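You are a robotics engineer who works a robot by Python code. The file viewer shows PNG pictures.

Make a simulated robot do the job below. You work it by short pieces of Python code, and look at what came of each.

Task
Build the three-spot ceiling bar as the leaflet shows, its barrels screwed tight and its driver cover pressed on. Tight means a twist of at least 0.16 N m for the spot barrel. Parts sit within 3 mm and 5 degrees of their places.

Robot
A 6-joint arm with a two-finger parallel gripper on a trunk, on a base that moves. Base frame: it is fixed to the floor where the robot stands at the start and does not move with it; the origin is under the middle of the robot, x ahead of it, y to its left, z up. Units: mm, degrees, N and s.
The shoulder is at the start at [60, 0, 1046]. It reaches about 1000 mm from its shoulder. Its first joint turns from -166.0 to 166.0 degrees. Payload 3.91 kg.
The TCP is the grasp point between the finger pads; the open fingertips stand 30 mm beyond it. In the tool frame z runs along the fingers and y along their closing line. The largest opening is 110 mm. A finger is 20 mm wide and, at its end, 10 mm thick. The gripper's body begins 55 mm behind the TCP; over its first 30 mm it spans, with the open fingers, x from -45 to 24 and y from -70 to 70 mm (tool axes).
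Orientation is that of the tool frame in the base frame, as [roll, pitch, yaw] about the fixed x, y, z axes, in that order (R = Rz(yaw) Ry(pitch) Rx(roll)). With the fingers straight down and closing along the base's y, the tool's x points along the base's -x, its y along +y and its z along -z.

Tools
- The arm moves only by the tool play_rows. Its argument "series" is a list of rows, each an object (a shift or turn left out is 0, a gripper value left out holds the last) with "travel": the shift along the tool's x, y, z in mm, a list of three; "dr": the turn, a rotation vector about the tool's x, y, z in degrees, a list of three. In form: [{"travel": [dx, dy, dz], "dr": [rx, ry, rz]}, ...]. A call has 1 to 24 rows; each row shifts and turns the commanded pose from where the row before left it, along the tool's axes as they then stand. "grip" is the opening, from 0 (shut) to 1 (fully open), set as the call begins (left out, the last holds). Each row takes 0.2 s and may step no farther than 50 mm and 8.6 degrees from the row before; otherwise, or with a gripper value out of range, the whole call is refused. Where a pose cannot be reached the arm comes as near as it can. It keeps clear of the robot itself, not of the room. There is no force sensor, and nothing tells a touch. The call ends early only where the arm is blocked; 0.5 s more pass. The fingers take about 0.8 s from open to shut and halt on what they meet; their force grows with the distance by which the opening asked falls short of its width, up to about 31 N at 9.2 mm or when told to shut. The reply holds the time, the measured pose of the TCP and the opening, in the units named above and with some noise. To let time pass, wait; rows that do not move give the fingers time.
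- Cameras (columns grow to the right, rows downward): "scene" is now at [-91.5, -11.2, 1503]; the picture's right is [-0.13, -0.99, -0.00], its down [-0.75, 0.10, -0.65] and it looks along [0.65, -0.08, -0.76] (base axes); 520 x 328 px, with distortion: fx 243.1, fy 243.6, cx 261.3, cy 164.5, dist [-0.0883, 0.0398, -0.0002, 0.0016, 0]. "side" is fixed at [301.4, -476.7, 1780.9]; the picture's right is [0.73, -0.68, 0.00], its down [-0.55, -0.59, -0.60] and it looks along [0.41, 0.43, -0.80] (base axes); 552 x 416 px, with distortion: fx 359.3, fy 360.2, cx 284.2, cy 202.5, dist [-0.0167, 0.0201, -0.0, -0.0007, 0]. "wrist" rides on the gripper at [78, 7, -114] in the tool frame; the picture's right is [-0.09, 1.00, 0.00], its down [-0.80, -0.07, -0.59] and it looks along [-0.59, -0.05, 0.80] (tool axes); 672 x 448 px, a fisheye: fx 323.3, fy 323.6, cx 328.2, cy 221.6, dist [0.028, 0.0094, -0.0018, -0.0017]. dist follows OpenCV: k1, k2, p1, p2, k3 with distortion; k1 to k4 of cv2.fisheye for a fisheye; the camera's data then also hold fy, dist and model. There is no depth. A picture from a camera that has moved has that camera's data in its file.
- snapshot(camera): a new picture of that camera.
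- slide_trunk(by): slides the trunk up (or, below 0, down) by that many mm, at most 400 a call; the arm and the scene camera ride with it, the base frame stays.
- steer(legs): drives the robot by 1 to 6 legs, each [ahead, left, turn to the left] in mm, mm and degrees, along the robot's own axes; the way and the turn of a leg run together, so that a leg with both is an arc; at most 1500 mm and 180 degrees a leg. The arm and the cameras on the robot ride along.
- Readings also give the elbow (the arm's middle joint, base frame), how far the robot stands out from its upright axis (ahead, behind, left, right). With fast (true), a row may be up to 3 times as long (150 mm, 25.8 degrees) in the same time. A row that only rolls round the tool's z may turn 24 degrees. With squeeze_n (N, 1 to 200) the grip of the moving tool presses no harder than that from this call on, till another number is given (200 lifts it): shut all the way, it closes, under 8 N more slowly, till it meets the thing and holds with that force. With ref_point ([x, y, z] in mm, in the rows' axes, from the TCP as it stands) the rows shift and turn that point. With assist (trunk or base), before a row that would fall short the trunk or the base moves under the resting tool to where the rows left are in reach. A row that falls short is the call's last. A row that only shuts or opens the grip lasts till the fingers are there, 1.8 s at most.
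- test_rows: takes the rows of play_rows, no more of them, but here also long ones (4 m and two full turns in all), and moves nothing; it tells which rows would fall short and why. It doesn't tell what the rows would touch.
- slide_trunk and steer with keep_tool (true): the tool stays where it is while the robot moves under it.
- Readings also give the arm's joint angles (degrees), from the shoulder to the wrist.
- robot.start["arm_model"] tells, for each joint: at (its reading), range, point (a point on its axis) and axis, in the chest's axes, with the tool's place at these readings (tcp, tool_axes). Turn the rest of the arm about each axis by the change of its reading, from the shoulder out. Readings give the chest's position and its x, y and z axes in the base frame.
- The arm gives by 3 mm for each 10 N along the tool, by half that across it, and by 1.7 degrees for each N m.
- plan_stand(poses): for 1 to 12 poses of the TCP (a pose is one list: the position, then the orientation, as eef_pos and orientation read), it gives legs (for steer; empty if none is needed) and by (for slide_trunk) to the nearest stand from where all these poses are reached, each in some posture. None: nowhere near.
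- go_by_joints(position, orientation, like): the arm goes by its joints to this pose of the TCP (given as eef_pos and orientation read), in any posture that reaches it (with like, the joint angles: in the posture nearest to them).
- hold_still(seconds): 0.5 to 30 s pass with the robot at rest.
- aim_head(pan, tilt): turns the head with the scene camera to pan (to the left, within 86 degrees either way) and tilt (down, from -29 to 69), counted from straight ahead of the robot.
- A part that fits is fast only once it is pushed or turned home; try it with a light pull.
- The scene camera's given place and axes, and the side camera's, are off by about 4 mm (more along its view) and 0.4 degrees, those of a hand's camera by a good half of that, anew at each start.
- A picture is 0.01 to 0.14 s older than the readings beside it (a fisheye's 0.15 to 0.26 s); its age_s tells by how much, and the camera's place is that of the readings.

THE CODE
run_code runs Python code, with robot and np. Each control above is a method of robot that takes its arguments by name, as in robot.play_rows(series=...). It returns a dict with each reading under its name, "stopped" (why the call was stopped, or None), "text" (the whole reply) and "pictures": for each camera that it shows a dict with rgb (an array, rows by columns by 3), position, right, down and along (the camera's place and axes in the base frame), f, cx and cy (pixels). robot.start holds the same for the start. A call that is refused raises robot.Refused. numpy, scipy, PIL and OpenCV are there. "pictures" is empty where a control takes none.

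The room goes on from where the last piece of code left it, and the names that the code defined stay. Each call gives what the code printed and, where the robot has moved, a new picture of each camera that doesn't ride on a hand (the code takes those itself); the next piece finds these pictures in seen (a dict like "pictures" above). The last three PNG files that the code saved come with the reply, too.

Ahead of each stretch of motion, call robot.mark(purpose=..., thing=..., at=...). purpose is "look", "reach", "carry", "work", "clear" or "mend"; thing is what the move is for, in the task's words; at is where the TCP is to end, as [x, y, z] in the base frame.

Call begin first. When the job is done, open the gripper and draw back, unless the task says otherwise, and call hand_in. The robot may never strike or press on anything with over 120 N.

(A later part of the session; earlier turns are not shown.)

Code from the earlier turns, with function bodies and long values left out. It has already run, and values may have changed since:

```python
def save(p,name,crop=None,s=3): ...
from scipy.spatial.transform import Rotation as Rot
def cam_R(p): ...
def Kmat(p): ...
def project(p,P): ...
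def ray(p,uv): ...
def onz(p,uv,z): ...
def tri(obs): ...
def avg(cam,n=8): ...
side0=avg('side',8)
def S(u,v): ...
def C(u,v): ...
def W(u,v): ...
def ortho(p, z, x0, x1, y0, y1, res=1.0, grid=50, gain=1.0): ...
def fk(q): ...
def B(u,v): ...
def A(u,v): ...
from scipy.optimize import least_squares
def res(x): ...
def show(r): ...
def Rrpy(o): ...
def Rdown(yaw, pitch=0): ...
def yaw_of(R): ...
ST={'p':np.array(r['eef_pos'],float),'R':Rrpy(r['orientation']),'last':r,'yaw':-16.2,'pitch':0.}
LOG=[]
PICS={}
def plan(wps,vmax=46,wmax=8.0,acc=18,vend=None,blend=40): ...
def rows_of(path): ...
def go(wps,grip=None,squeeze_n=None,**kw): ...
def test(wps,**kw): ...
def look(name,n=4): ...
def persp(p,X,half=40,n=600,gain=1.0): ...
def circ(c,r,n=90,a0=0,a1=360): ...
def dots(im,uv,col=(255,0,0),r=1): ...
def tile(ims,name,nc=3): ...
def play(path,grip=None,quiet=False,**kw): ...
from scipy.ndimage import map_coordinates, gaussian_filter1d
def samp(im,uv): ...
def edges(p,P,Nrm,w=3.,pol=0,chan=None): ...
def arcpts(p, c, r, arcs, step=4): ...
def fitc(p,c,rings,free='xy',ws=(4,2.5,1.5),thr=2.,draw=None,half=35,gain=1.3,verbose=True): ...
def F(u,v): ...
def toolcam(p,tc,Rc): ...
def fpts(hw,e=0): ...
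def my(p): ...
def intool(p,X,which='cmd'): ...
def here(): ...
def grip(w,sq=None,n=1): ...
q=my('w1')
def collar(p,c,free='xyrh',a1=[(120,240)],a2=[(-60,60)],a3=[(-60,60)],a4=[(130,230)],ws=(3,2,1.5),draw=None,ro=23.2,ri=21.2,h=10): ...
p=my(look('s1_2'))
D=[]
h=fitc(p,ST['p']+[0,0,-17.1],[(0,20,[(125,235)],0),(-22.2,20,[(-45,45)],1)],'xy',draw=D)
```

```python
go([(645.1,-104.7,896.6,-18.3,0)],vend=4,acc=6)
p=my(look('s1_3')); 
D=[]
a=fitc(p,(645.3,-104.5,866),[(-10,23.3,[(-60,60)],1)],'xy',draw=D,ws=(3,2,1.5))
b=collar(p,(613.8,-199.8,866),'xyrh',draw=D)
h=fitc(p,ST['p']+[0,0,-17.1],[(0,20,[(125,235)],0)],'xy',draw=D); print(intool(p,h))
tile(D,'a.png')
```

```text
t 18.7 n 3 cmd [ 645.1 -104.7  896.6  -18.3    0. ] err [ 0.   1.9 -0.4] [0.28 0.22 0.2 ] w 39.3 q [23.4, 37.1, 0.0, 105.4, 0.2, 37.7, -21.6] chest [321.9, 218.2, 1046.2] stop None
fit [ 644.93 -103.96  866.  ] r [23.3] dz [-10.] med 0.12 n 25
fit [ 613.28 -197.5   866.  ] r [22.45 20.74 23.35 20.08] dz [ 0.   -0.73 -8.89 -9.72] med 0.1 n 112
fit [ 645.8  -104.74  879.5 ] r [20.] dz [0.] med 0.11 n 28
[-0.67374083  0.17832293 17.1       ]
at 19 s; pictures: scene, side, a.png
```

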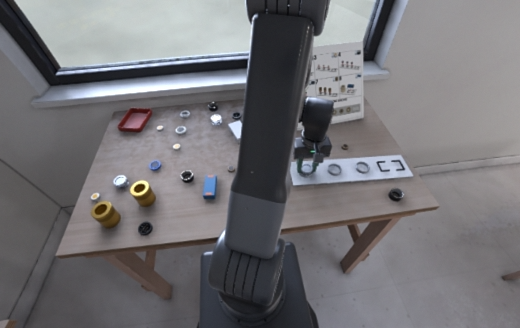

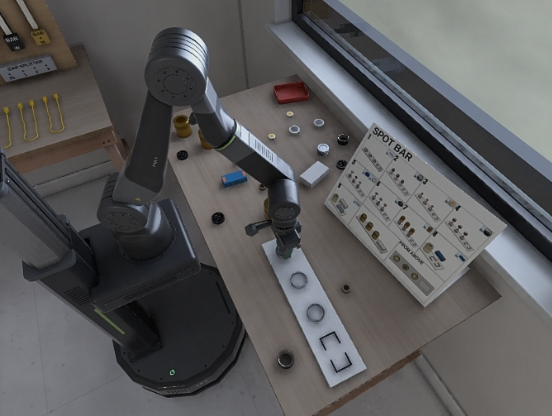

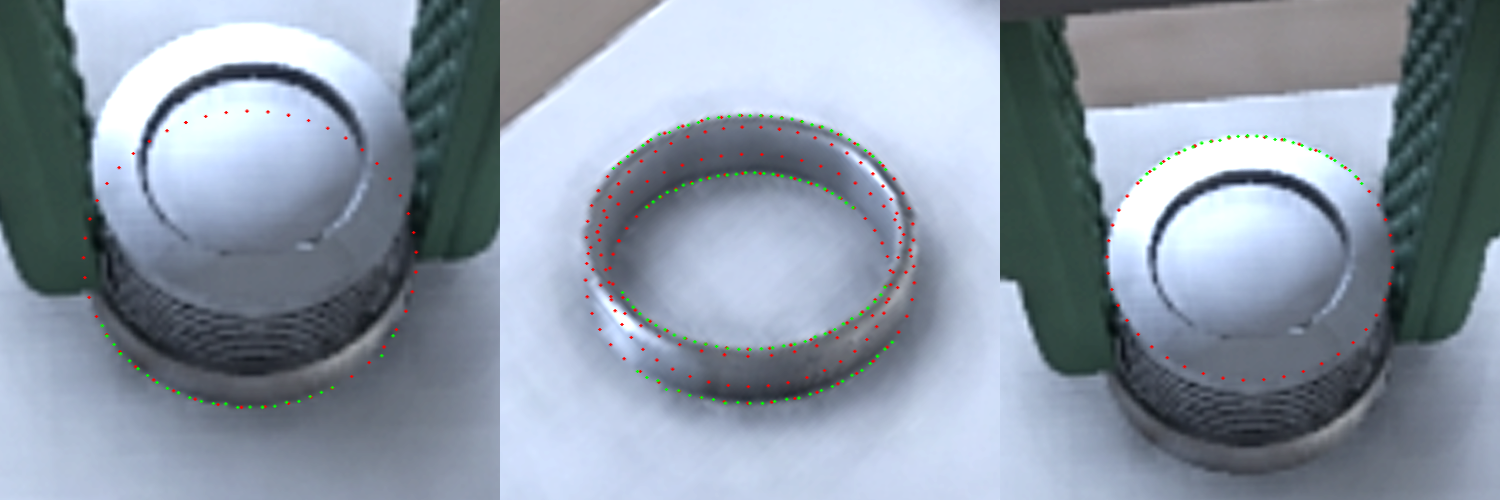

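```python
for k in ('s1_1','s1_2','s1_3'):
    p=PICS[k]; print(k,(p['position']-my(p)['position']).round(2), (p['meas'][0]-p['cmd'][0]).round(2)); collar(p,(613.8,-197.8,868),'xy',h=9.5,ri=20.6,ro=23.1)
for k in ('hsB_1','hsB_2','hsB_3','w1','leaf'):
    p=PICS[k]; print(k,(p['position']-my(p)['position']).round(2), (p['meas'][0]-p['cmd'][0]).round(2))
TZ=849.3
known=[((645.4,-104.3,861),S(574,762)),((613.7,-199.2,861),S(635,880)),((582,-294.1,861),S(703,1010)),((481.3,-437.8,855.5),S(762,1309)),((575.9,-470.1,855.5),S(907,1234)),((707.2,-72.5,855.5),S(609,691)),
((712,13,912),S(534,571)),((592,234.3,871.4),S(240,524)),((748,405,912),S(266,283)),((941.5,273,860),S(527,303))]
def pert(p,x):
    q=dict(p); q['position']=p['position']+x[:3]; q['right'],q['down'],q['along']=cam_R(p)@Rot.from_rotvec(x[3:6],degrees=True).as_matrix().T; return q
s=least_squares(lambda x:np.r_[(project(pert(side0,x),[k[0] for k in known])-[k[1] for k in known]).ravel()/.4,x[:3]/6,x[3:]/.5],np.zeros(6)); print(s.x.round(2),(s.fun[:-6]*.4).round(1))
SIDEX=s.x; sd=pert(side0,SIDEX)
sp={'barrelA':((165,240),63),'barrelB':((266,283),63),'barrelC':((534,571),63),'louvA':((169,378),6),'louvB':((312,630),6),'louvC':((807,415),6),'hsA':((309,233),22),'hsC':((733,350),22),'blue':((415,286),8),
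'ledA':((239,210),10),'ledB':((527,303),10),'ledC':((599,214),10),'lensA':((618,276),9),'lensB':((716,249),9),'refA':((398,384),20),'refB':((813,309),20),'driver':((376,464),22),'cover':((698,448),28)}
POS={k:onz(sd,S(*uv),TZ+h)[0] for k,(uv,h) in sp.items()}
POS['refC']=onz(my('w1'),W(371,42),TZ+20)[0]
for k,v in POS.items(): print(k,v.round(1))
```

```text
s1_1 [0.3 1.  2.2] [-0.2  2.7  1.1]
fit [ 613.19 -195.64  868.  ] r [23.1 20.6 23.1 20.6] dz [ 0.   0.  -9.5 -9.5] med 0.2 n 114
s1_2 [-0.   0.6  3.2] [-0.7  2.9  0.5]
fit [ 613.98 -197.47  868.  ] r [23.1 20.6 23.1 20.6] dz [ 0.   0.  -9.5 -9.5] med 0.2 n 116
s1_3 [-0.2  0.5  2.4] [ 0.   1.9 -0.4]
fit [ 612.71 -194.92  868.  ] r [23.1 20.6 23.1 20.6] dz [ 0.   0.  -9.5 -9.5] med 0.31 n 108
hsB_1 [-1.95  0.39  2.6 ] [-1.9  2.   1.8]
hsB_2 [-1.45 -0.01  2.2 ] [-0.4  2.2  1.1]
hsB_3 [-0.65  2.09  2.3 ] [-1.1  3.  -0.6]
w1 [ 0.66 -0.63  2.4 ] [0. 0. 0.]
leaf [-1.44  1.33  2.82] [-0.6  2.7 -1. ]
[-1.51  5.21 -2.71 -0.32  0.    0.07] [ 0.3  0.   0.3 -0.1  0.1  0.2 -0.4  0.1  0.2 -0.3 -0.6 -0.6 -0.1  0.6
 -0.3 -0.4 -0.4  0.7  0.9 -0.2]
barrelA [717.7 514.6 912.3]
barrelB [751.1 406.6 912.3]
barrelC [713.6  14.2 912.3]
louvA [646.2 422.9 855.3]
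louvB [577.2 121.2 855.3]
louvC [1026.5    9.3  855.3]
hsA [842.8 476.8 871.3]
hsC [1024.1   97.1  871.3]
blue [879.  364.6 857.3]
ledA [820.3 562.8 859.3]
ledB [938.8 275.1 859.3]
ledC [1073.1  320.1  859.3]
lensA [1026.2  245.   858.3]
lensB [1120.9  208.6  858.3]
refA [782.4 268.  869.3]
refB [1117.2   84.6  869.3]
driver [710.9 207.9 871.3]
cover [914.9  35.  877.3]
refC [ 448.8 -322.7  869.3]
at 19 s; pictures: none, as the robot has not moved
```

```python
Y0=-18.3
robot.mark(purpose='clear',thing='heat sink 1',at=[645,-105,940])
grip(60)
p=my(look('s1_4')); D=[]
fitc(p,(645.3,-104.3,877.8),[(0,20,[(110,250)],0)],'xy',draw=D)
robot.mark(purpose='reach',thing='heat sink 2',at=[843,477,890])
go([(645.1,-104.7,975,Y0,0),(843,477,985,Y0,0),(843,477,918,Y0,0)],blend=[45,50])
p=my(look('hsA_1')); save(p['rgb'][::-1,::-1],'w.png',s=2)
c=fitc(p,(843,477,871.4),[(0,20,[(80,280)],0)],'xy',ws=(8,5,3,1.5),draw=D)
c=fitc(p,c,[(0,20,[(80,280)],0),(-22.2,20,[(-45,45)],1)],'xyz',ws=(2,1.5),draw=D)
tile(D,'a.png')
```

```text
t 19.4 n 1 cmd [ 645.1 -104.7  896.6  -18.3    0. ] err [-1.3  2.4  1.2] [0.38 0.19 0.2 ] w 60.5 q [23.5, 37.1, 0.0, 105.3, 0.3, 37.9, -21.7] chest [321.7, 218.0, 1046.1] stop None
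fit [ 646.85 -104.3   877.8 ] r [20.] dz [0.] med 0.1 n 36
t 24.2 n 18 cmd [843.  477.  918.  -18.3   0. ] err [-0.4  2.9  2.4] [0.16 0.16 0.2 ] w 60.5 q [-54.0, 46.1, 0.0, 80.4, 0.2, 53.4, 55.9] chest [321.7, 218.8, 1045.0] stop None
fit [841.64 479.07 871.4 ] r [20.] dz [0.] med 0.53 n 32
fit [842.03 478.48 871.01] r [20. 20.] dz [  0.  -22.2] med 0.43 n 38
at 24 s; pictures: scene, side, w.png, a.png
```

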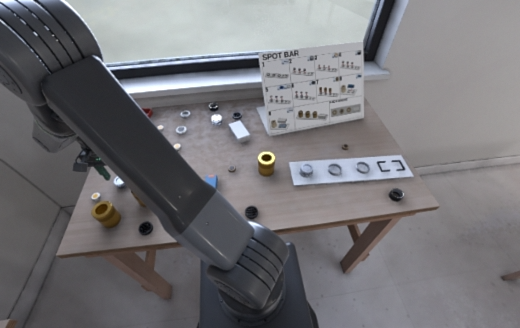

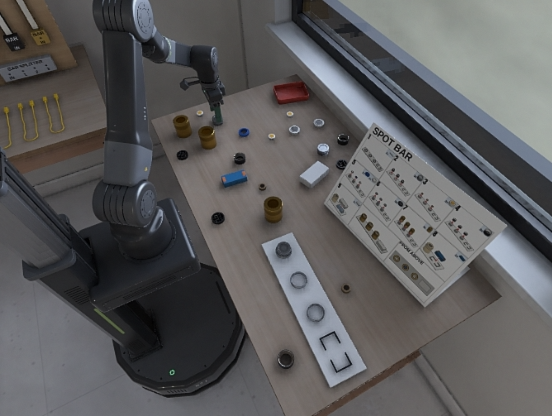

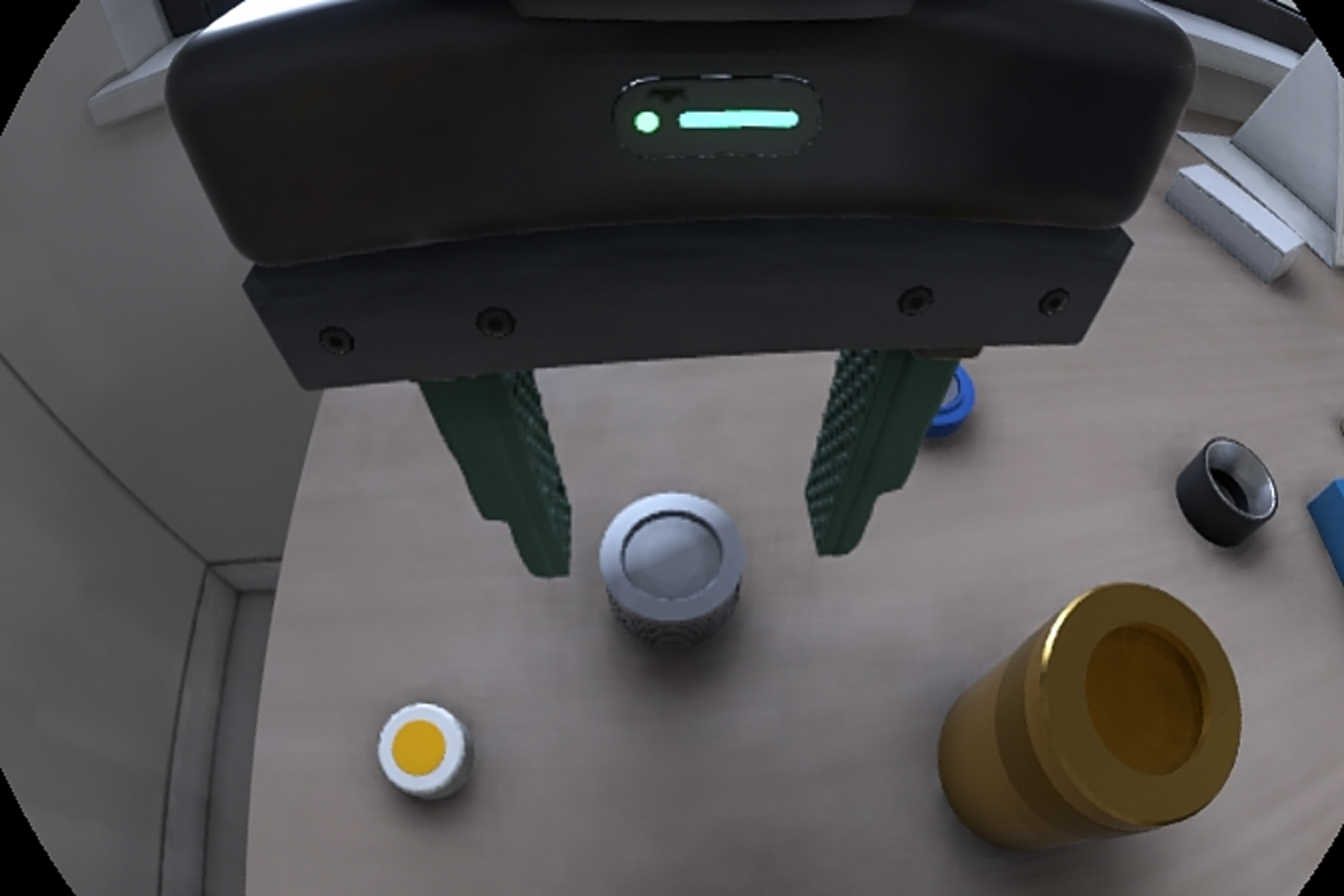

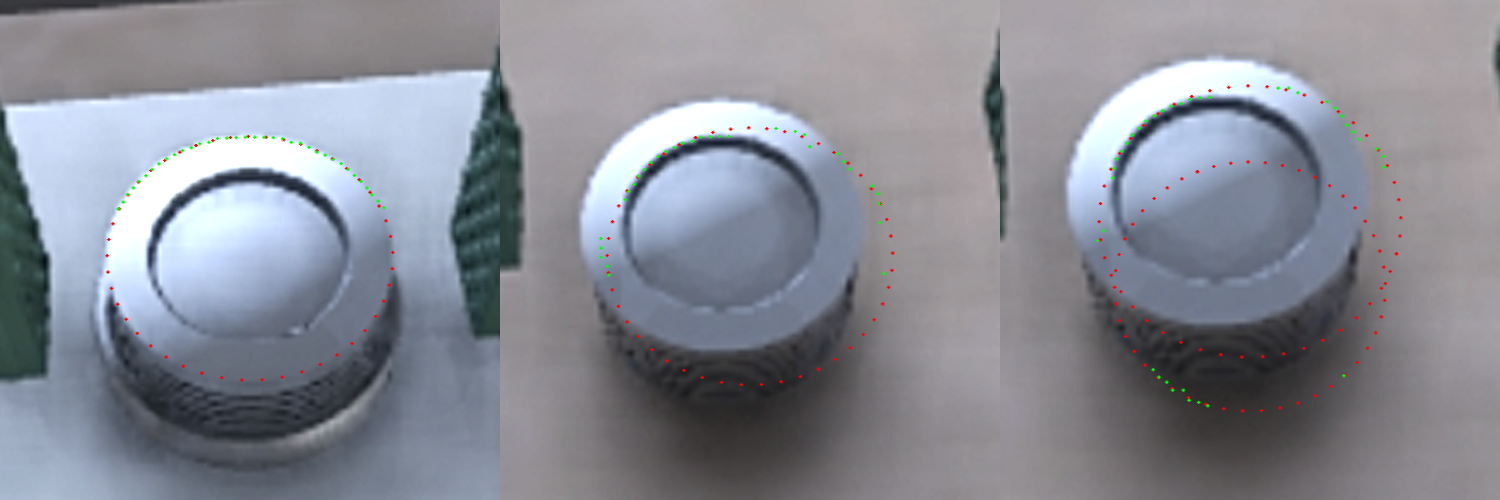

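```python
from scipy.ndimage import gaussian_filter
def coarse(p,c,rings,span=10,step=.5):
    c=np.array(c,float); im=gaussian_filter(p['rgb'].astype(float),(.7,.7,0))
    g=np.arange(-span,span+.01,step); DX,DY=np.meshgrid(g,g); off=np.c_[DX.ravel(),DY.ravel(),0*DX.ravel()]
    sc=np.zeros(len(off))
    for gk in rings:
        for a in arcpts(p,c,gk[1],gk[2],8):
            N=np.c_[np.cos(a),np.sin(a),0*a]; v=[]
            for dr in (.6,-.6):
                P=(c+[0,0,gk[0]]+(gk[1]+dr)*N)[None]+off[:,None]
                uv=project(p,P.reshape(-1,3))
                v.append(np.stack([map_coordinates(im[...,k],[uv[:,1],uv[:,0]],order=1,mode='nearest') for k in range(3)],-1).reshape(len(off),-1,3))
            d=v[0]-v[1]
            if len(gk)>4: m=d@np.array(gk[4],float); m=np.abs(m) if gk[3]==0 else m*gk[3]
            else: m=np.linalg.norm(d,axis=2)/1.73 if gk[3]==0 else d.mean(2)*gk[3]
            sc+=np.tanh(m/12).sum(1)
    return c+off[sc.argmax()]
def find(p,c,rings,free='xy',span=10,**kw):
    return fitc(p,coarse(p,c,rings,span),rings,free,ws=(2,1.5,1.5),**kw)
HS=[(0,20,[(70,290)],1,(1,0,-1)),(0,14,[(0,356)],0)]
D=[]
c=find(p,(843,477,871.4),HS,'xyz',draw=D); hsA=c
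l=find(p,(820,563,859),[(0,13,[(0,356)],-1),(0,8,[(0,356)],1,(-1,0,1))],'xyr',draw=D)
l=fitc(p,l,[(0,12.9,[(70,290)],-1),(0,8,[(0,356)],1,(-1,0,1)),(-10,12.9,[(-50,50)],0)],'xyrh',ws=(2,1.5),draw=D)
b=find(p,(751,407,912),[(0,27,[(90,270)],1,(-1,0,1)),(0,17,[(0,356)],1),(-63,27,[(-60,60)],1,(-1,0,1))],'xyzh',draw=D,half=55)
r_=find(p,(783,268,869),[(0,20,[(100,260)],0),(-20,20,[(-70,70)],1)],'xyrh',draw=D)
D.append(persp(p,(1000,-80,900),170,500)[0])
tile(D,'a.png')
```

```text
fit [847.97 480.68 870.75] r [20. 14.] dz [0. 0.] med 0.19 n 145
fit [823.73 565.23 859.  ] r [12.17  7.75] dz [0. 0.] med 0.09 n 168
fit [823.65 565.14 859.  ] r [12.22  7.74 13.08] dz [ 0.    0.31 -9.46] med 0.1 n 171
fit [753.14 411.99 913.95] r [27. 17. 27.] dz [  0.     0.82 -60.73] med 0.1 n 159
fit [783.89 265.34 869.  ] r [16.59 19.99] dz [  0.   -22.88] med 0.1 n 77
at 24 s; pictures: a.png
```

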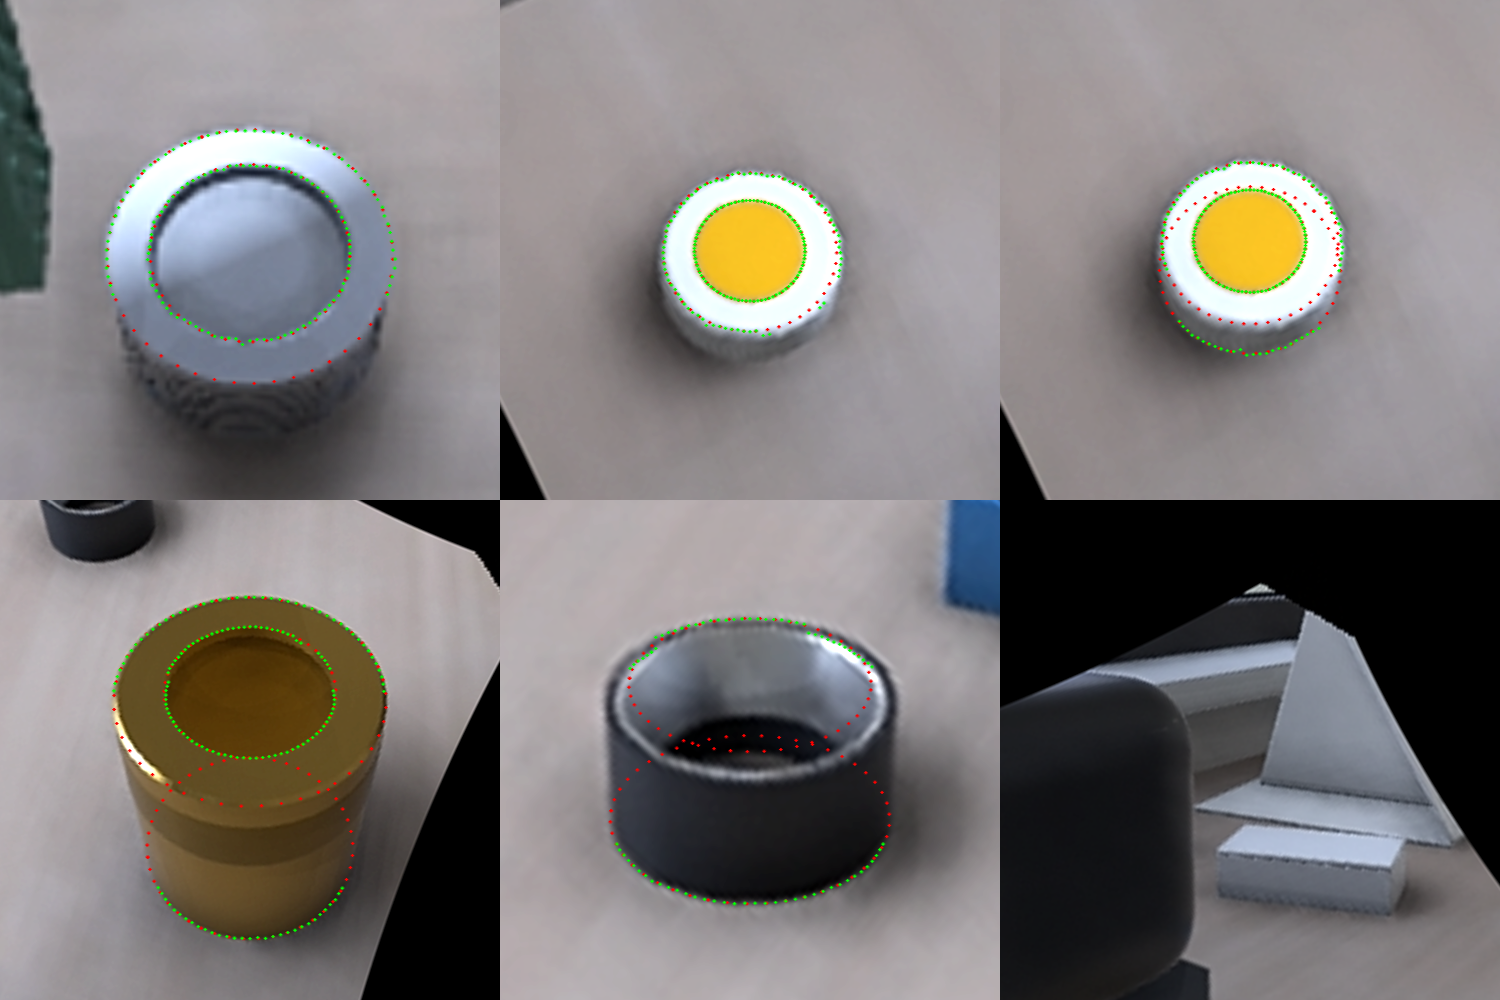

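```python
POS['ledA']=np.array([823.7,565.2,859]); POS['barrelB']=np.array([752,411,913])
go([(848,480.7,903,Y0,0),(848,480.7,890,Y0,0)],vend=7,blend=12)
grip(0,20)
p=my(look('hsA_2')); D=[]
HSH=[(0,20,[(130,230)],0),(0,14,[(0,356)],0)]
h=find(p,ST['p']+[0,0,-19.3],HSH,'xy',span=3,draw=D); print(intool(p,h))
robot.mark(purpose='carry',thing='heat sink 2',at=[613.5,-199,898])
go([(848,480.7,985,Y0,0),(640,-130,975,Y0,0),(613.5,-199,945,Y0,0),(613.5,-199,912,Y0,0)],blend=[50,50,25],vend=10)
p=my(look('s2_1')); save(p['rgb'][::-1,::-1],'w.png',s=2)
h=find(p,ST['p']+[0,0,-19.3],HSH,'xy',span=3,draw=D); print(intool(p,h))
a=find(p,(613.5,-199,866.8),[(-9.5,23.3,[(-60,60)],1)],'xy',span=3,draw=D)
b=collar(p,(582,-294,866.8),'xy',draw=D,h=9.5,ri=20.6,ro=23.1)
c=find(p,(645.3,-104.3,879.3),[(0,14,[(0,356)],0),(-22,23.3,[(-60,60)],1)],'xy',span=3,draw=D)
print('mid',(b+c)/2,np.linalg.norm((b-c)[:2]))
tile(D,'a.png')
```

```text
t 25.2 n 3 cmd [848.  480.7 890.  -18.3   0. ] err [0.9 1.1 0.5] [ 0.03  0.09 -0.  ] w 60.5 q [-53.9, 49.4, 0.0, 79.8, 0.2, 50.8, 55.8] chest [321.9, 218.9, 1045.1] stop None
t 26.8 n 1 cmd [848.  480.7 890.  -18.3   0. ] err [1.2 0.8 0.9] [-0.19  0.38  0.1 ] w 39.1 q [-53.8, 49.5, 0.0, 79.5, 0.2, 51.3, 55.7] chest [321.6, 218.8, 1045.1] stop None
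fit [847.13 481.07 870.7 ] r [20. 14.] dz [0. 0.] med 0.2 n 113
[ 0.94591987  0.08119537 19.3       ]
t 32.0 n 21 cmd [ 613.5 -199.   912.   -18.3    0. ] err [-1.7  3.4  1.4] [ 0.06 -0.13  0.1 ] w 39.1 q [35.4, 39.7, 0.0, 95.3, 0.2, 44.9, -33.5] chest [320.7, 218.1, 1046.1] stop None
fit [ 612.72 -198.6   892.7 ] r [20. 14.] dz [0. 0.] med 0.33 n 110
[ 0.86705658  0.13025482 19.3       ]
fit [ 615.55 -197.89  866.8 ] r [23.3] dz [-9.5] med 0.2 n 30
fit [ 583.81 -291.2   866.8 ] r [23.1 20.6 23.1 20.6] dz [ 0.   0.  -9.5 -9.5] med 0.22 n 115
fit [ 647.15 -104.4   879.3 ] r [14.  23.3] dz [  0. -22.] med 0.18 n 103
mid [ 615.47922662 -197.7994563   873.05      ] 197.25229032955713
at 32 s; pictures: scene, side, w.png, a.png
```

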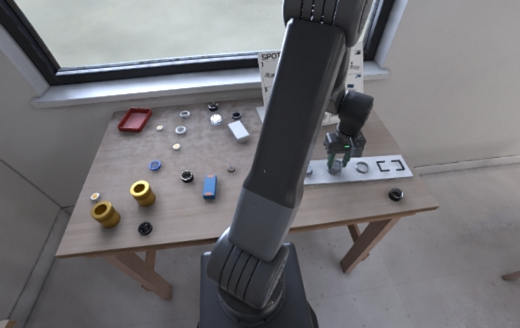

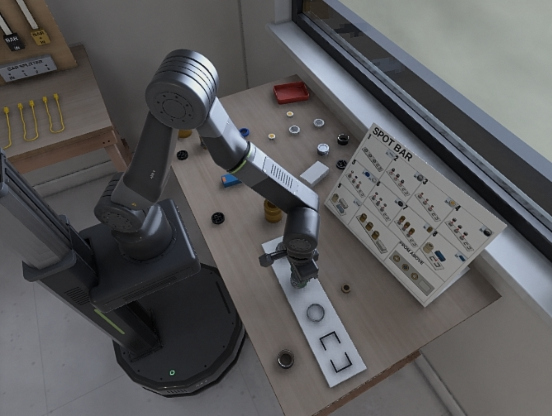

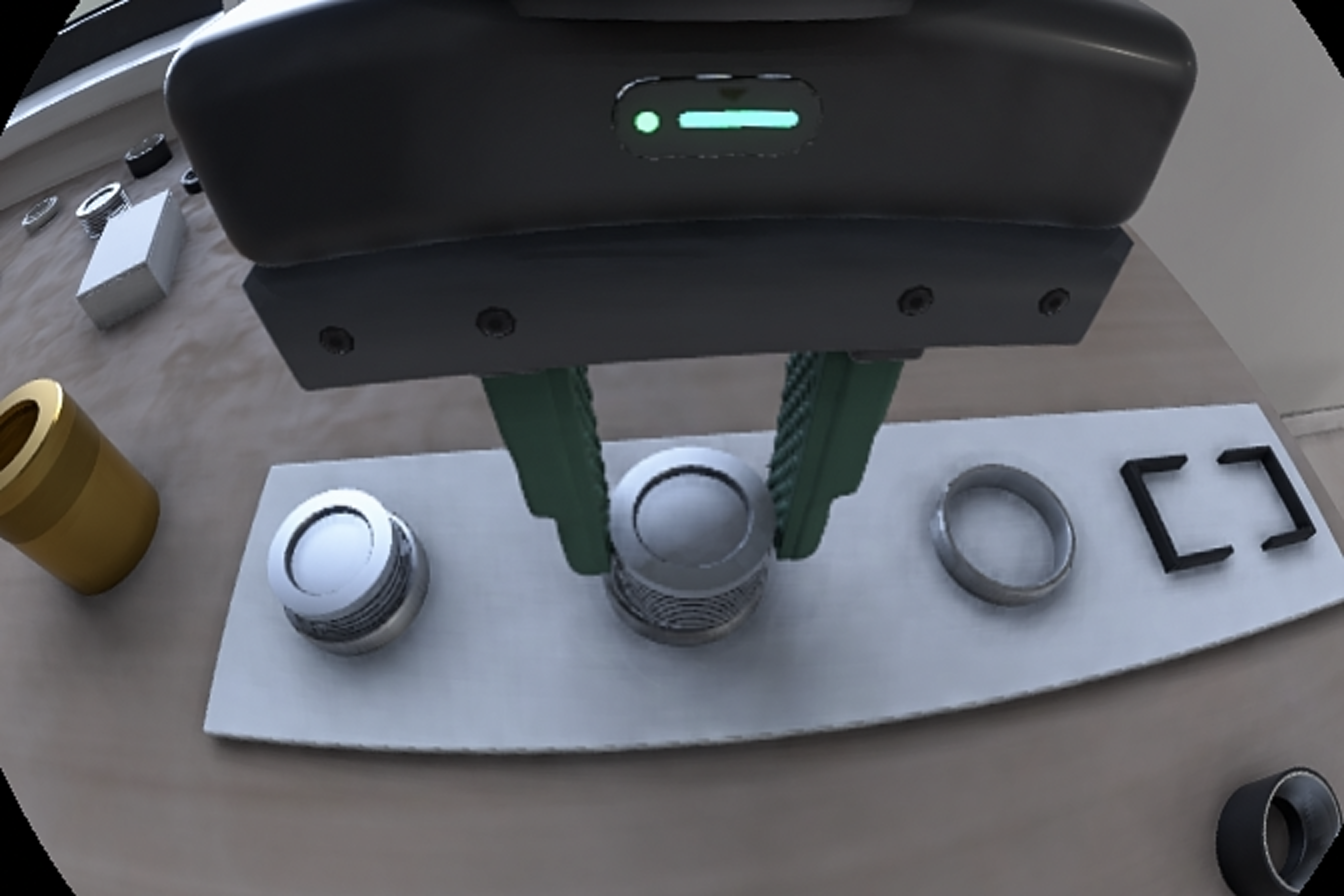

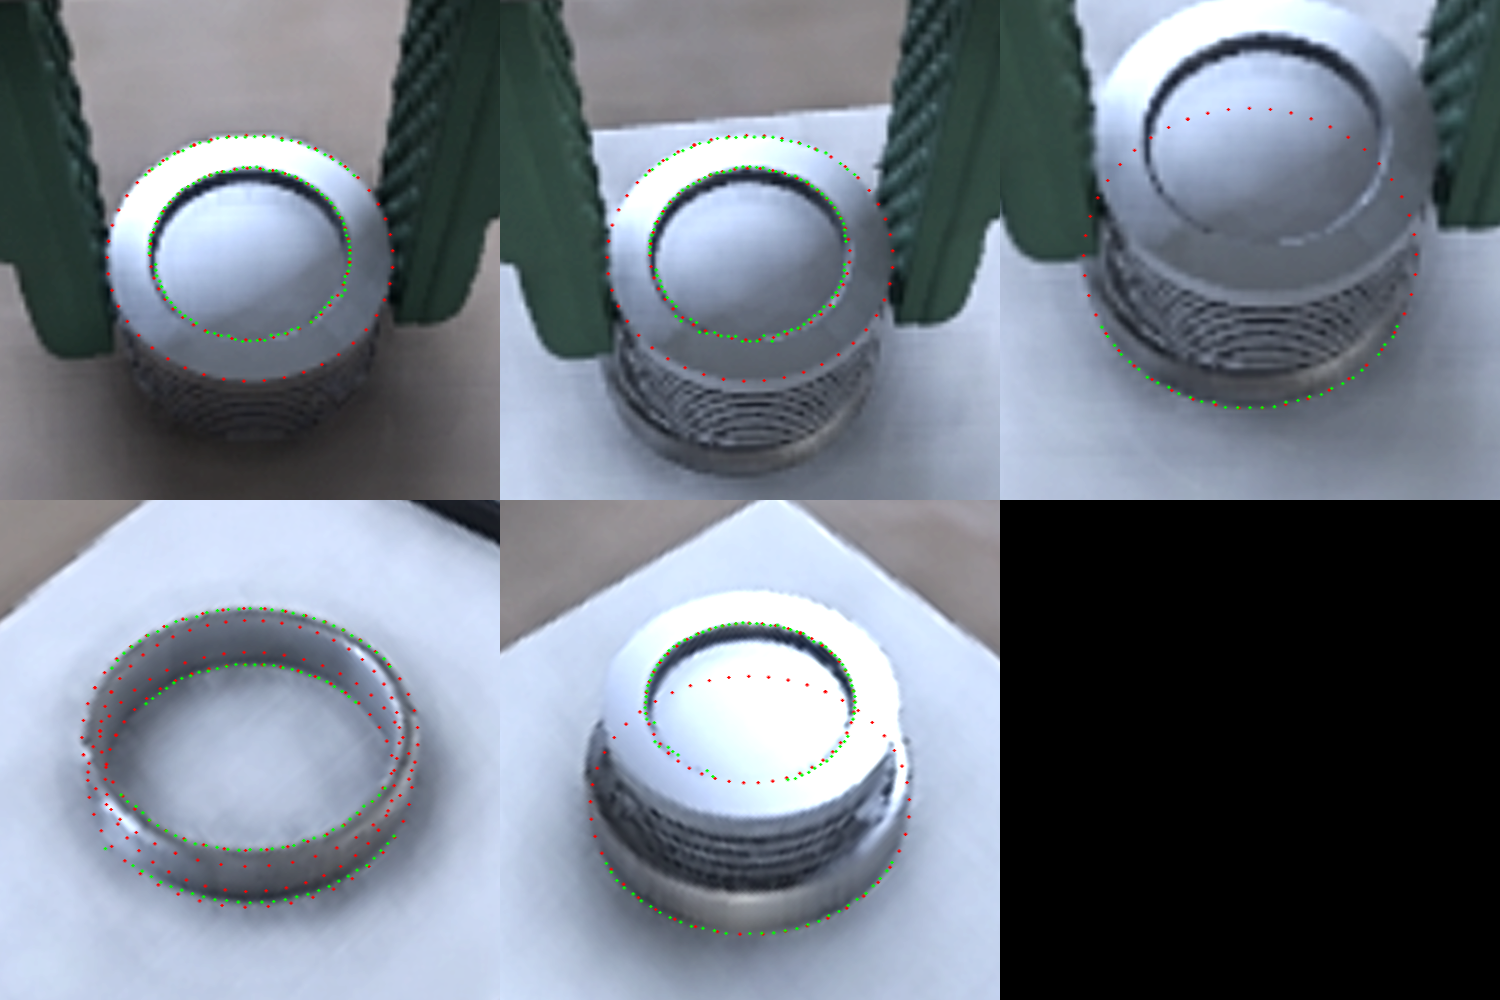

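```python
p2=my(look('s2_1b'))
for pp in (my('s2_1'),p2):
    a=find(pp,(615,-198,866.8),[(-9.5,23.3,[(-60,60)],1)],'xy',span=3)
    b=collar(pp,(583.8,-291.2,866.8),'xy',h=9.5,ri=20.6,ro=23.1)
    c=find(pp,(647,-104.3,879.3),[(0,14,[(0,356)],0),(-22,23.3,[(-60,60)],1)],'xy',span=3)
print(PICS['s2_1']['position'],PICS['s2_1b']['position'],PICS['s2_1b']['age_s'], my('s2_1')['position'])
for w,o in LOG:
    t,R,_=fk(o['joint angles']); C_=np.array(o['chest axes']).T
    X=np.array(o['chest position'])+C_@t
    print(o['clock'],w[:3].round(1),(np.array(o['eef_pos'])-w[:3]).round(1),(X-w[:3]).round(1),o['chest position'],o['chest axes'][0],o['robot x, y, heading'],o['trunk travel left (down, up)'])
```

```text
fit [ 615.55 -197.89  866.8 ] r [23.3] dz [-9.5] med 0.2 n 30
fit [ 583.82 -291.2   866.8 ] r [23.1 20.6 23.1 20.6] dz [ 0.   0.  -9.5 -9.5] med 0.21 n 115
fit [ 647.15 -104.4   879.3 ] r [14.  23.3] dz [  0. -22.] med 0.19 n 106
fit [ 615.57 -197.89  866.8 ] r [23.3] dz [-9.5] med 0.2 n 30
fit [ 583.79 -291.2   866.8 ] r [23.1 20.6 23.1 20.6] dz [ 0.   0.  -9.5 -9.5] med 0.22 n 116
fit [ 647.14 -104.39  879.3 ] r [14.  23.3] dz [  0. -22.] med 0.18 n 107
[ 539.5 -164.3 1027. ] [ 539.5 -164.3 1027. ] 0.215 [ 541.10077984 -165.99813763 1024.5       ]
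5.4 [ 690. -255. 1165.] [-0.6  2.7 -1. ] [-0.   3.3 -0.5] [322.6, 217.9, 1045.0] [0.9603, -0.2791, -0.0004] [319.7, 216.6, -16.6] [-461.0, 79.0]
9.2 [593. 229. 975.] [-1.9  2.   1.8] [-1.8  2.5  0.3] [321.5, 219.0, 1045.1] [0.9603, -0.2791, 0.0001] [319.7, 216.7, -16.6] [-461.0, 79.0]
10.6 [594.5 232.5 903. ] [-0.4  2.2  1.1] [-0.2  2.1  0.4] [321.8, 219.1, 1045.1] [0.9603, -0.2791, -0.0001] [319.7, 216.6, -16.6] [-461.0, 79.0]
11.4 [591.9 234.5 888.5] [-0.1  2.2  0.5] [ 0.3  2.7 -0. ] [321.9, 219.2, 1045.1] [0.9603, -0.2791, -0.0001] [319.7, 216.6, -16.6] [-461.0, 79.0]
13.5 [591.9 234.5 888.5] [-1.1  3.  -0.6] [-1.   2.9  0.7] [322.0, 219.2, 1045.2] [0.9603, -0.2791, -0.0002] [319.7, 216.7, -16.6] [-461.0, 79.0]
16.5 [655. -62. 935.] [-0.2  2.7  1.1] [-0.1  4.1  1.1] [321.7, 218.3, 1046.1] [0.9603, -0.2791, -0.0007] [319.7, 216.6, -16.6] [-461.0, 79.0]
17.7 [ 645.2 -104.   912. ] [-0.7  2.9  0.5] [-1.1  3.6  1.7] [321.7, 218.0, 1046.2] [0.9603, -0.2791, -0.0009] [319.7, 216.7, -16.6] [-461.0, 79.0]
18.7 [ 645.1 -104.7  896.6] [ 0.   1.9 -0.4] [-0.4  3.5  1.5] [321.9, 218.2, 1046.2] [0.9603, -0.279, -0.0009] [319.7, 216.7, -16.6] [-461.0, 79.0]
19.4 [ 645.1 -104.7  896.6] [-1.3  2.4  1.2] [-1.   2.9  1.6] [321.7, 218.0, 1046.1] [0.9602, -0.2793, -0.0009] [319.7, 216.6, -16.6] [-461.0, 79.0]
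24.2 [843. 477. 918.] [-0.4  2.9  2.4] [-1.8  2.7  0.7] [321.7, 218.8, 1045.0] [0.9603, -0.2791, -0.0007] [319.7, 216.6, -16.6] [-461.0, 79.0]
25.2 [848.  480.7 890. ] [0.9 1.1 0.5] [-1.3  1.9  0.3] [321.9, 218.9, 1045.1] [0.9603, -0.2791, -0.0008] [319.7, 216.6, -16.6] [-461.0, 79.0]
26.8 [848.  480.7 890. ] [1.2 0.8 0.9] [-0.8  1.3  0.8] [321.6, 218.8, 1045.1] [0.9603, -0.2791, -0.0006] [319.7, 216.7, -16.6] [-461.0, 79.0]
32.0 [ 613.5 -199.   912. ] [-1.7  3.4  1.4] [-3.1  4.1  1.6] [320.7, 218.1, 1046.1] [0.9603, -0.2791, -0.0009] [319.7, 216.6, -16.6] [-461.0, 79.0]
at 32 s; pictures: none, as the robot has not moved
```

```python
BAR={'c':np.array([614.5,-198.8,856.5]),'a':18.6}   # middle seat at the bar's top face; angle of the bar from +y
def barT(x):
    R=Rot.from_euler('z',-x[3],degrees=True).as_matrix()@Rot.from_euler('x',x[4],degrees=True).as_matrix()
    return x[:3],R
def seat(x,i,h=0): t,R=barT(x); return t+R@np.array([0,(2-i)*100.,h])
def fitbar(p,items,x0=None,draw=None,span=4,thr=2.,verbose=True,sig=(5,5,5,.5,.25)):
    """items: (seat,h,r,arcs,pol[,chan])"""
    x=np.r_[BAR['c'],BAR['a'],0.] if x0 is None else np.array(x0,float); xp=x.copy()
    # coarse: each seat alone, then the mean
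    ds=[]
    for i in set(it[0] for it in items):
        c=seat(x,i); ds.append(coarse(p,c,[it[1:] for it in items if it[0]==i],span)-c)
    x[:3]+=np.median(ds,0)
    for w in (3,2,1.5,1.5):
        E=[]
        for it in items:
            c=seat(x,it[0],it[1])
            for a in arcpts(p,c,it[2],it[3]):
                N=np.c_[np.cos(a),np.sin(a),0*a]
                e,n,m=edges(p,c+it[2]*N,N,w,it[4],it[5] if len(it)>5 else None); ok=m>thr
                if ok.any(): E.append((it,N[ok],e[ok],n[ok]))
        def res(x): return np.concatenate([((project(p,seat(x,it[0],it[1])+it[2]*N)-e)*n).sum(1) for it,N,e,n in E])
        s=least_squares(lambda x:np.r_[res(x),(x-xp)/np.array(sig)*.5],x,loss='soft_l1',f_scale=.3); x=s.x
    if verbose: print('bar',x.round(2),'res',[(it[0],it[1],it[2],round(float(np.median(((project(p,seat(x,it[0],it[1])+it[2]*N)-e)*n).sum(1))),2)) for it,N,e,n in E])
    if draw is not None:
        for i in sorted(set(it[0] for it in items)):
            im,f=persp(p,seat(x,i,np.mean([it[1] for it in items if it[0]==i])),38,500,1.1)
            for it,N,e,n in E:
                if it[0]==i:
                    dots(im,f(circ(seat(x,i,it[1]),it[2],48))); dots(im,f(p['position']+ray(p,e)*200),(0,255,0))
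            draw.append(im)
    return x
def COL(i): return [(i,9.5,23.0,[(120,240)],1),(i,9.0,20.6,[(-60,60)],-1),(i,0,23.2,[(-60,60)],1),(i,0,20.3,[(130,230)],-1)]
def COLN(i): return [(i,0,23.2,[(-60,60)],1)]
def HSI(i): return [(i,22.2,14,[(90,270)],1),(i,0,23.2,[(-60,60)],1)]
D=[]
x=fitbar(p2,HSI(1)+COLN(2)+COL(3),draw=D)
h=find(p2,ST['p']+[0,0,-19.3],[(0,20,[(130,230)],0),(0,14,[(90,270)],1)],'xy',span=3); d=seat(x,2)-h; print(d)
go([(ST['p'][0]+d[0],ST['p'][1]+d[1],908.5,Y0,0)],vend=3,acc=3)
p=my(look('s2_2'))
x=fitbar(p,HSI(1)+COLN(2)+COL(3),draw=D)
h=find(p,ST['p']+[0,0,-19.3],[(0,20,[(130,230)],0),(0,14,[(90,270)],1)],'xy',span=3); d=seat(x,2)-h; print(d)
tile(D,'a.png')
```

```text
bar [ 6.1610e+02 -1.9846e+02  8.5550e+02  1.8530e+01  2.1000e-01] res [(1, 22.2, 14, -0.2), (1, 0, 23.2, -0.4), (2, 0, 23.2, -0.39), (3, 9.5, 23.0, -0.0), (3, 9.0, 20.6, -0.3), (3, 0, 23.2, 0.2), (3, 0, 20.3, -0.0)]
fit [ 612.68 -198.59  892.7 ] r [20. 14.] dz [0. 0.] med 0.18 n 71
[  3.41741149   0.12953092 -37.20300049]
t 32.8 n 2 cmd [ 616.9 -198.9  908.5  -18.3    0. ] err [-1.   2.   0.6] [ 0.06 -0.13  0.1 ] w 39.1 q [35.0, 40.3, 0.0, 95.0, 0.2, 44.7, -33.2] chest [320.7, 218.0, 1046.1] stop None
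bar [ 6.1524e+02 -1.9946e+02  8.5512e+02  1.8570e+01  2.2000e-01] res [(1, 22.2, 14, -0.2), (1, 0, 23.2, -0.31), (2, 0, 23.2, -0.38), (3, 9.5, 23.0, 0.01), (3, 9.0, 20.6, -0.34), (3, 0, 23.2, 0.2), (3, 0, 20.3, -0.19)]
fit [ 616.09 -198.44  889.2 ] r [20. 14.] dz [0. 0.] med 0.19 n 71
[ -0.84963959  -1.02442164 -34.078552  ]
at 33 s; pictures: scene, side, a.png
```

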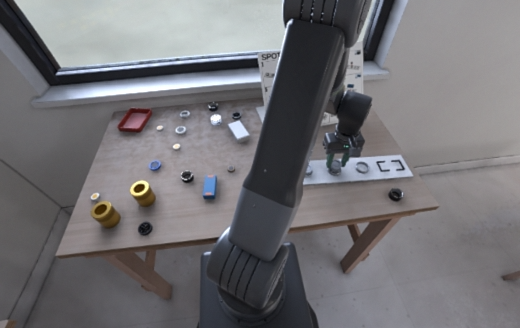

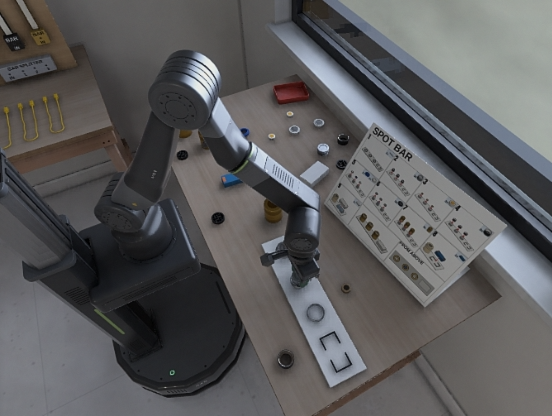

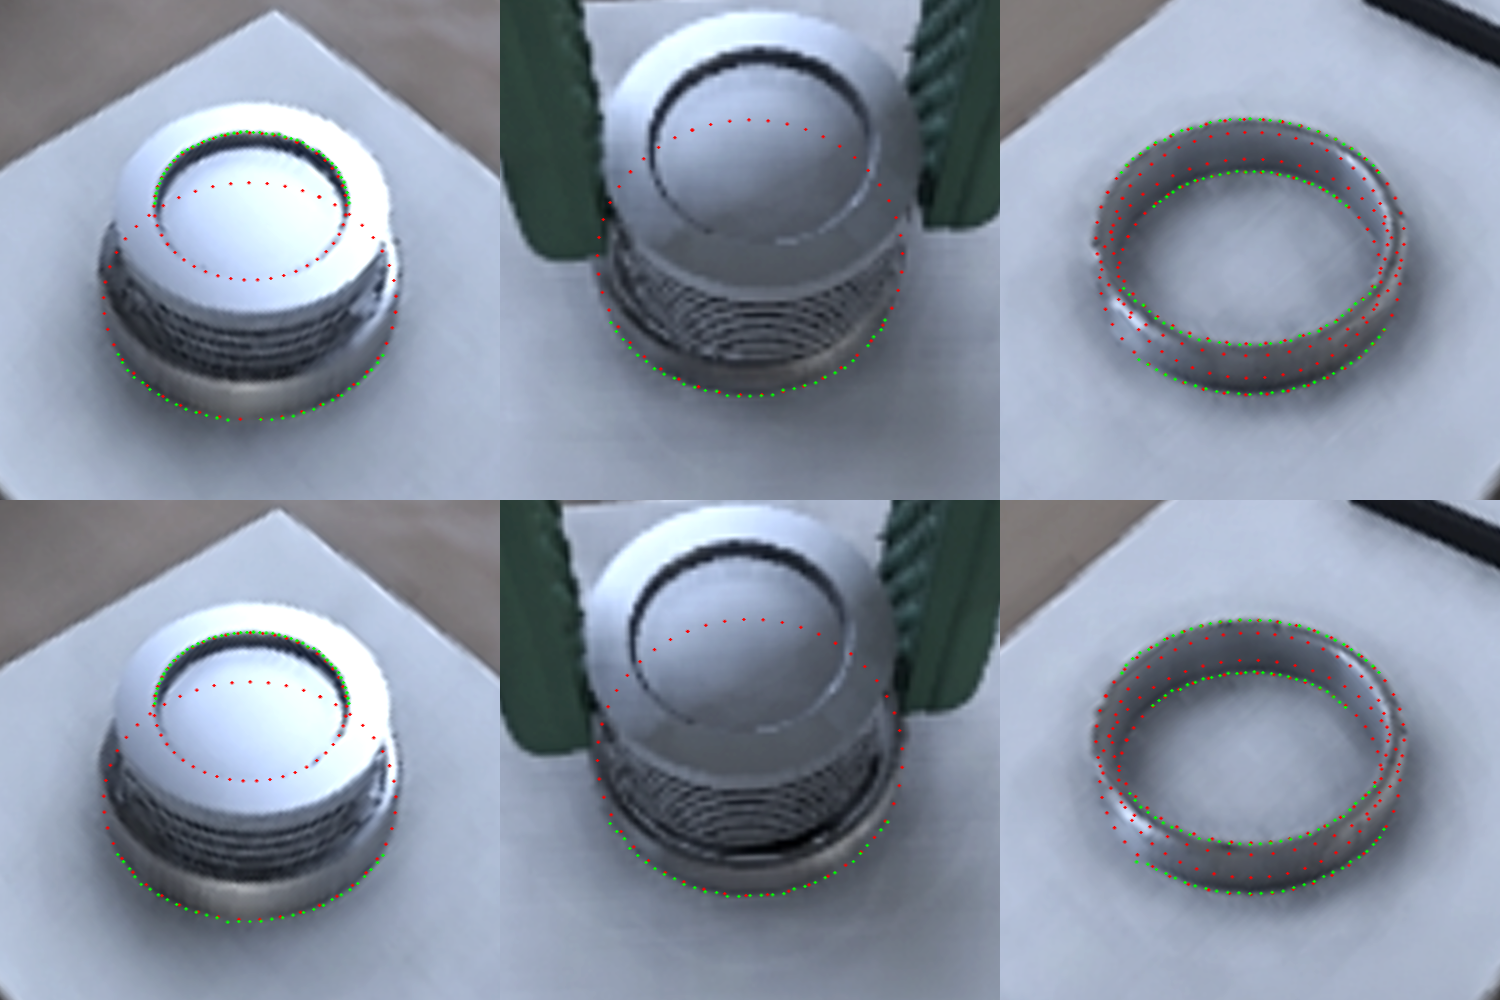

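```python
go([(616.2,-199.9,906.5,Y0,0),(616.2,-199.9,896.8,Y0,0)],vend=4,acc=4,blend=1)
p=my(look('s2_3')); D=[]
x=fitbar(p,HSI(1)+COLN(2)+COL(3),draw=D)
h=find(p,ST['p']+[0,0,-19.3],[(0,20,[(130,230)],0),(0,14,[(90,270)],1)],'xy',span=3); d=seat(x,2)-h; print(d,intool(p,h))
tile(D,'a.png')
```

```text
t 33.6 n 3 cmd [ 616.2 -199.9  896.8  -18.3    0. ] err [-0.9  2.8  2.6] [0.13 0.06 0.1 ] w 39.1 q [35.0, 41.6, 0.0, 95.1, 0.0, 43.4, -33.0] chest [320.5, 218.2, 1046.2] stop None
bar [ 613.45 -198.88  854.72   19.91   -2.79] res [(1, 22.2, 14, -0.0), (1, 0, 23.2, -0.3), (2, 0, 23.2, -0.06), (3, 9.5, 23.0, -0.29), (3, 9.0, 20.6, 0.1), (3, 0, 23.2, -0.12), (3, 0, 20.3, -0.82)]
fit [ 615.38 -199.48  877.5 ] r [20. 14.] dz [0. 0.] med 0.19 n 71
[ -1.92432461   0.59959859 -22.77793164] [ 0.91159301  0.13716072 19.3       ]
at 34 s; pictures: scene, side, a.png
```

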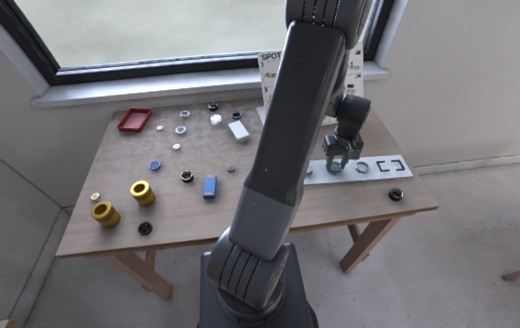

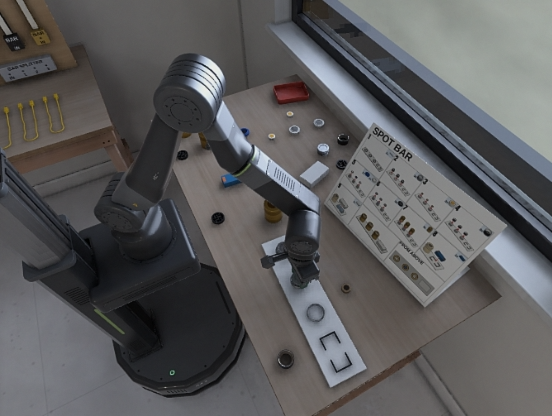

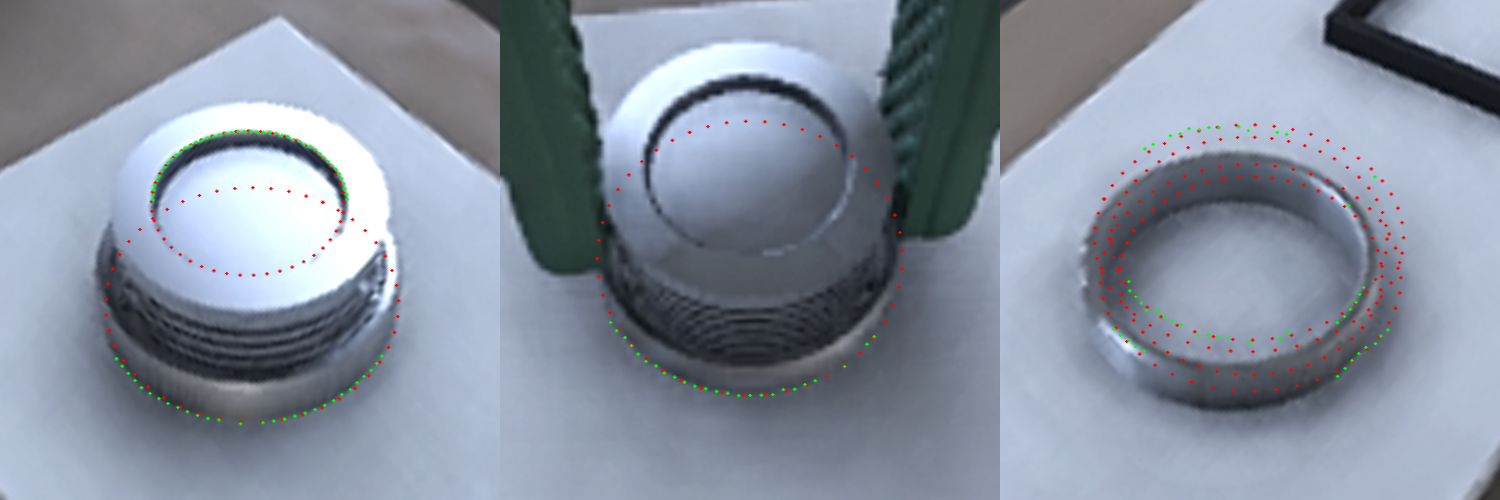

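```python
def score(p,im,P0,N,offs,it_pol,chan):
    v=[]
    for dr in (.6,-.6):
        uv=project(p,((P0+dr*N)[None]+offs[:,None]).reshape(-1,3))
        v.append(np.stack([map_coordinates(im[...,k],[uv[:,1],uv[:,0]],order=1,mode='nearest') for k in range(3)],-1).reshape(len(offs),-1,3))
    d=v[0]-v[1]
    if chan is not None: m=d@np.array(chan,float); m=np.abs(m) if it_pol==0 else m*it_pol
    else: m=np.linalg.norm(d,axis=2)/1.73 if it_pol==0 else d.mean(2)*it_pol
    return np.tanh(m/12).sum(1)
def fitbar(p,items,x0=None,draw=None,span=4,thr=2.,verbose=True,sig=(5,5,5,.3,.2)):
    x=np.r_[BAR['c'],BAR['a'],0.15] if x0 is None else np.array(x0,float); xp=x.copy()
    im=gaussian_filter(p['rgb'].astype(float),(.7,.7,0))
    g=np.arange(-span,span+.01,.5); offs=np.stack(np.meshgrid(g,g,np.arange(-3,3.1,1.)),-1).reshape(-1,3); sc=0
    for it in items:
        c=seat(x,it[0],it[1])
        for a in arcpts(p,c,it[2],it[3],8):
            N=np.c_[np.cos(a),np.sin(a),0*a]; sc=sc+score(p,im,c+it[2]*N,N,offs,it[4],it[5] if len(it)>5 else None)
    x[:3]+=offs[sc.argmax()]
    for w in (2,1.5,1.5):
        E=[]
        for it in items:
            c=seat(x,it[0],it[1])
            for a in arcpts(p,c,it[2],it[3]):
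                N=np.c_[np.cos(a),np.sin(a),0*a]
                e,n,m=edges(p,c+it[2]*N,N,w,it[4],it[5] if len(it)>5 else None); ok=m>thr
                if ok.any(): E.append((it,N[ok],e[ok],n[ok]))
        def res(x): return np.concatenate([((project(p,seat(x,it[0],it[1])+it[2]*N)-e)*n).sum(1) for it,N,e,n in E])
        s=least_squares(lambda x:np.r_[res(x),(x-xp)/np.array(sig)*.5],x,loss='soft_l1',f_scale=.3); x=s.x
    if verbose: print('bar',x.round(2).tolist(),'res',[(it[0],it[1],it[2],round(float(np.median(((project(p,seat(x,it[0],it[1])+it[2]*N)-e)*n).sum(1))),2)) for it,N,e,n in E])
    if draw is not None:
        for i in sorted(set(it[0] for it in items)):
            im,f=persp(p,seat(x,i,np.mean([it[1] for it in items if it[0]==i])),38,500,1.1)
            for it,N,e,n in E:
                if it[0]==i:
                    dots(im,f(circ(seat(x,i,it[1]),it[2],48))); dots(im,f(p['position']+ray(p,e)*200),(0,255,0))
            draw.append(im)
    return x
np.set_printoptions(suppress=True)
D=[]
x=fitbar(p,HSI(1)+COLN(2)+COL(3),draw=D); print(seat(x,2)-h)
assert abs((seat(x,2)-h)[2]+22.2)<3
robot.mark(purpose='clear',thing='heat sink 2',at=[616,-200,940])
grip(60)
p=my(look('s2_4')); x=fitbar(p,HSI(1)+HSI(2)+COL(3),draw=D)
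tile(D,'a.png')
test([(616.2,-199.9,975,Y0,0),(800,40,985,Y0,0),(1027,99,975,Y0,0),(1027,99,890,Y0,0)],blend=[45,80,50])
```

```text
bar [614.57, -199.83, 851.08, 18.47, 0.35] res [(1, 22.2, 14, -0.14), (1, 0, 23.2, -0.22), (2, 0, 23.2, -0.41), (3, 9.5, 23.0, -0.01), (3, 9.0, 20.6, -0.19), (3, 0, 23.2, 0.1), (3, 0, 20.3, -0.05)]
[ -0.80857081  -0.3488082  -26.41598719]
Traceback (most recent call last):
  File "code29", line 42, in <module>
    assert abs((seat(x,2)-h)[2]+22.2)<3
           ^^^^^^^^^^^^^^^^^^^^^^^^^^^^
AssertionError
at 34 s; pictures: none, as the robot has not moved
```

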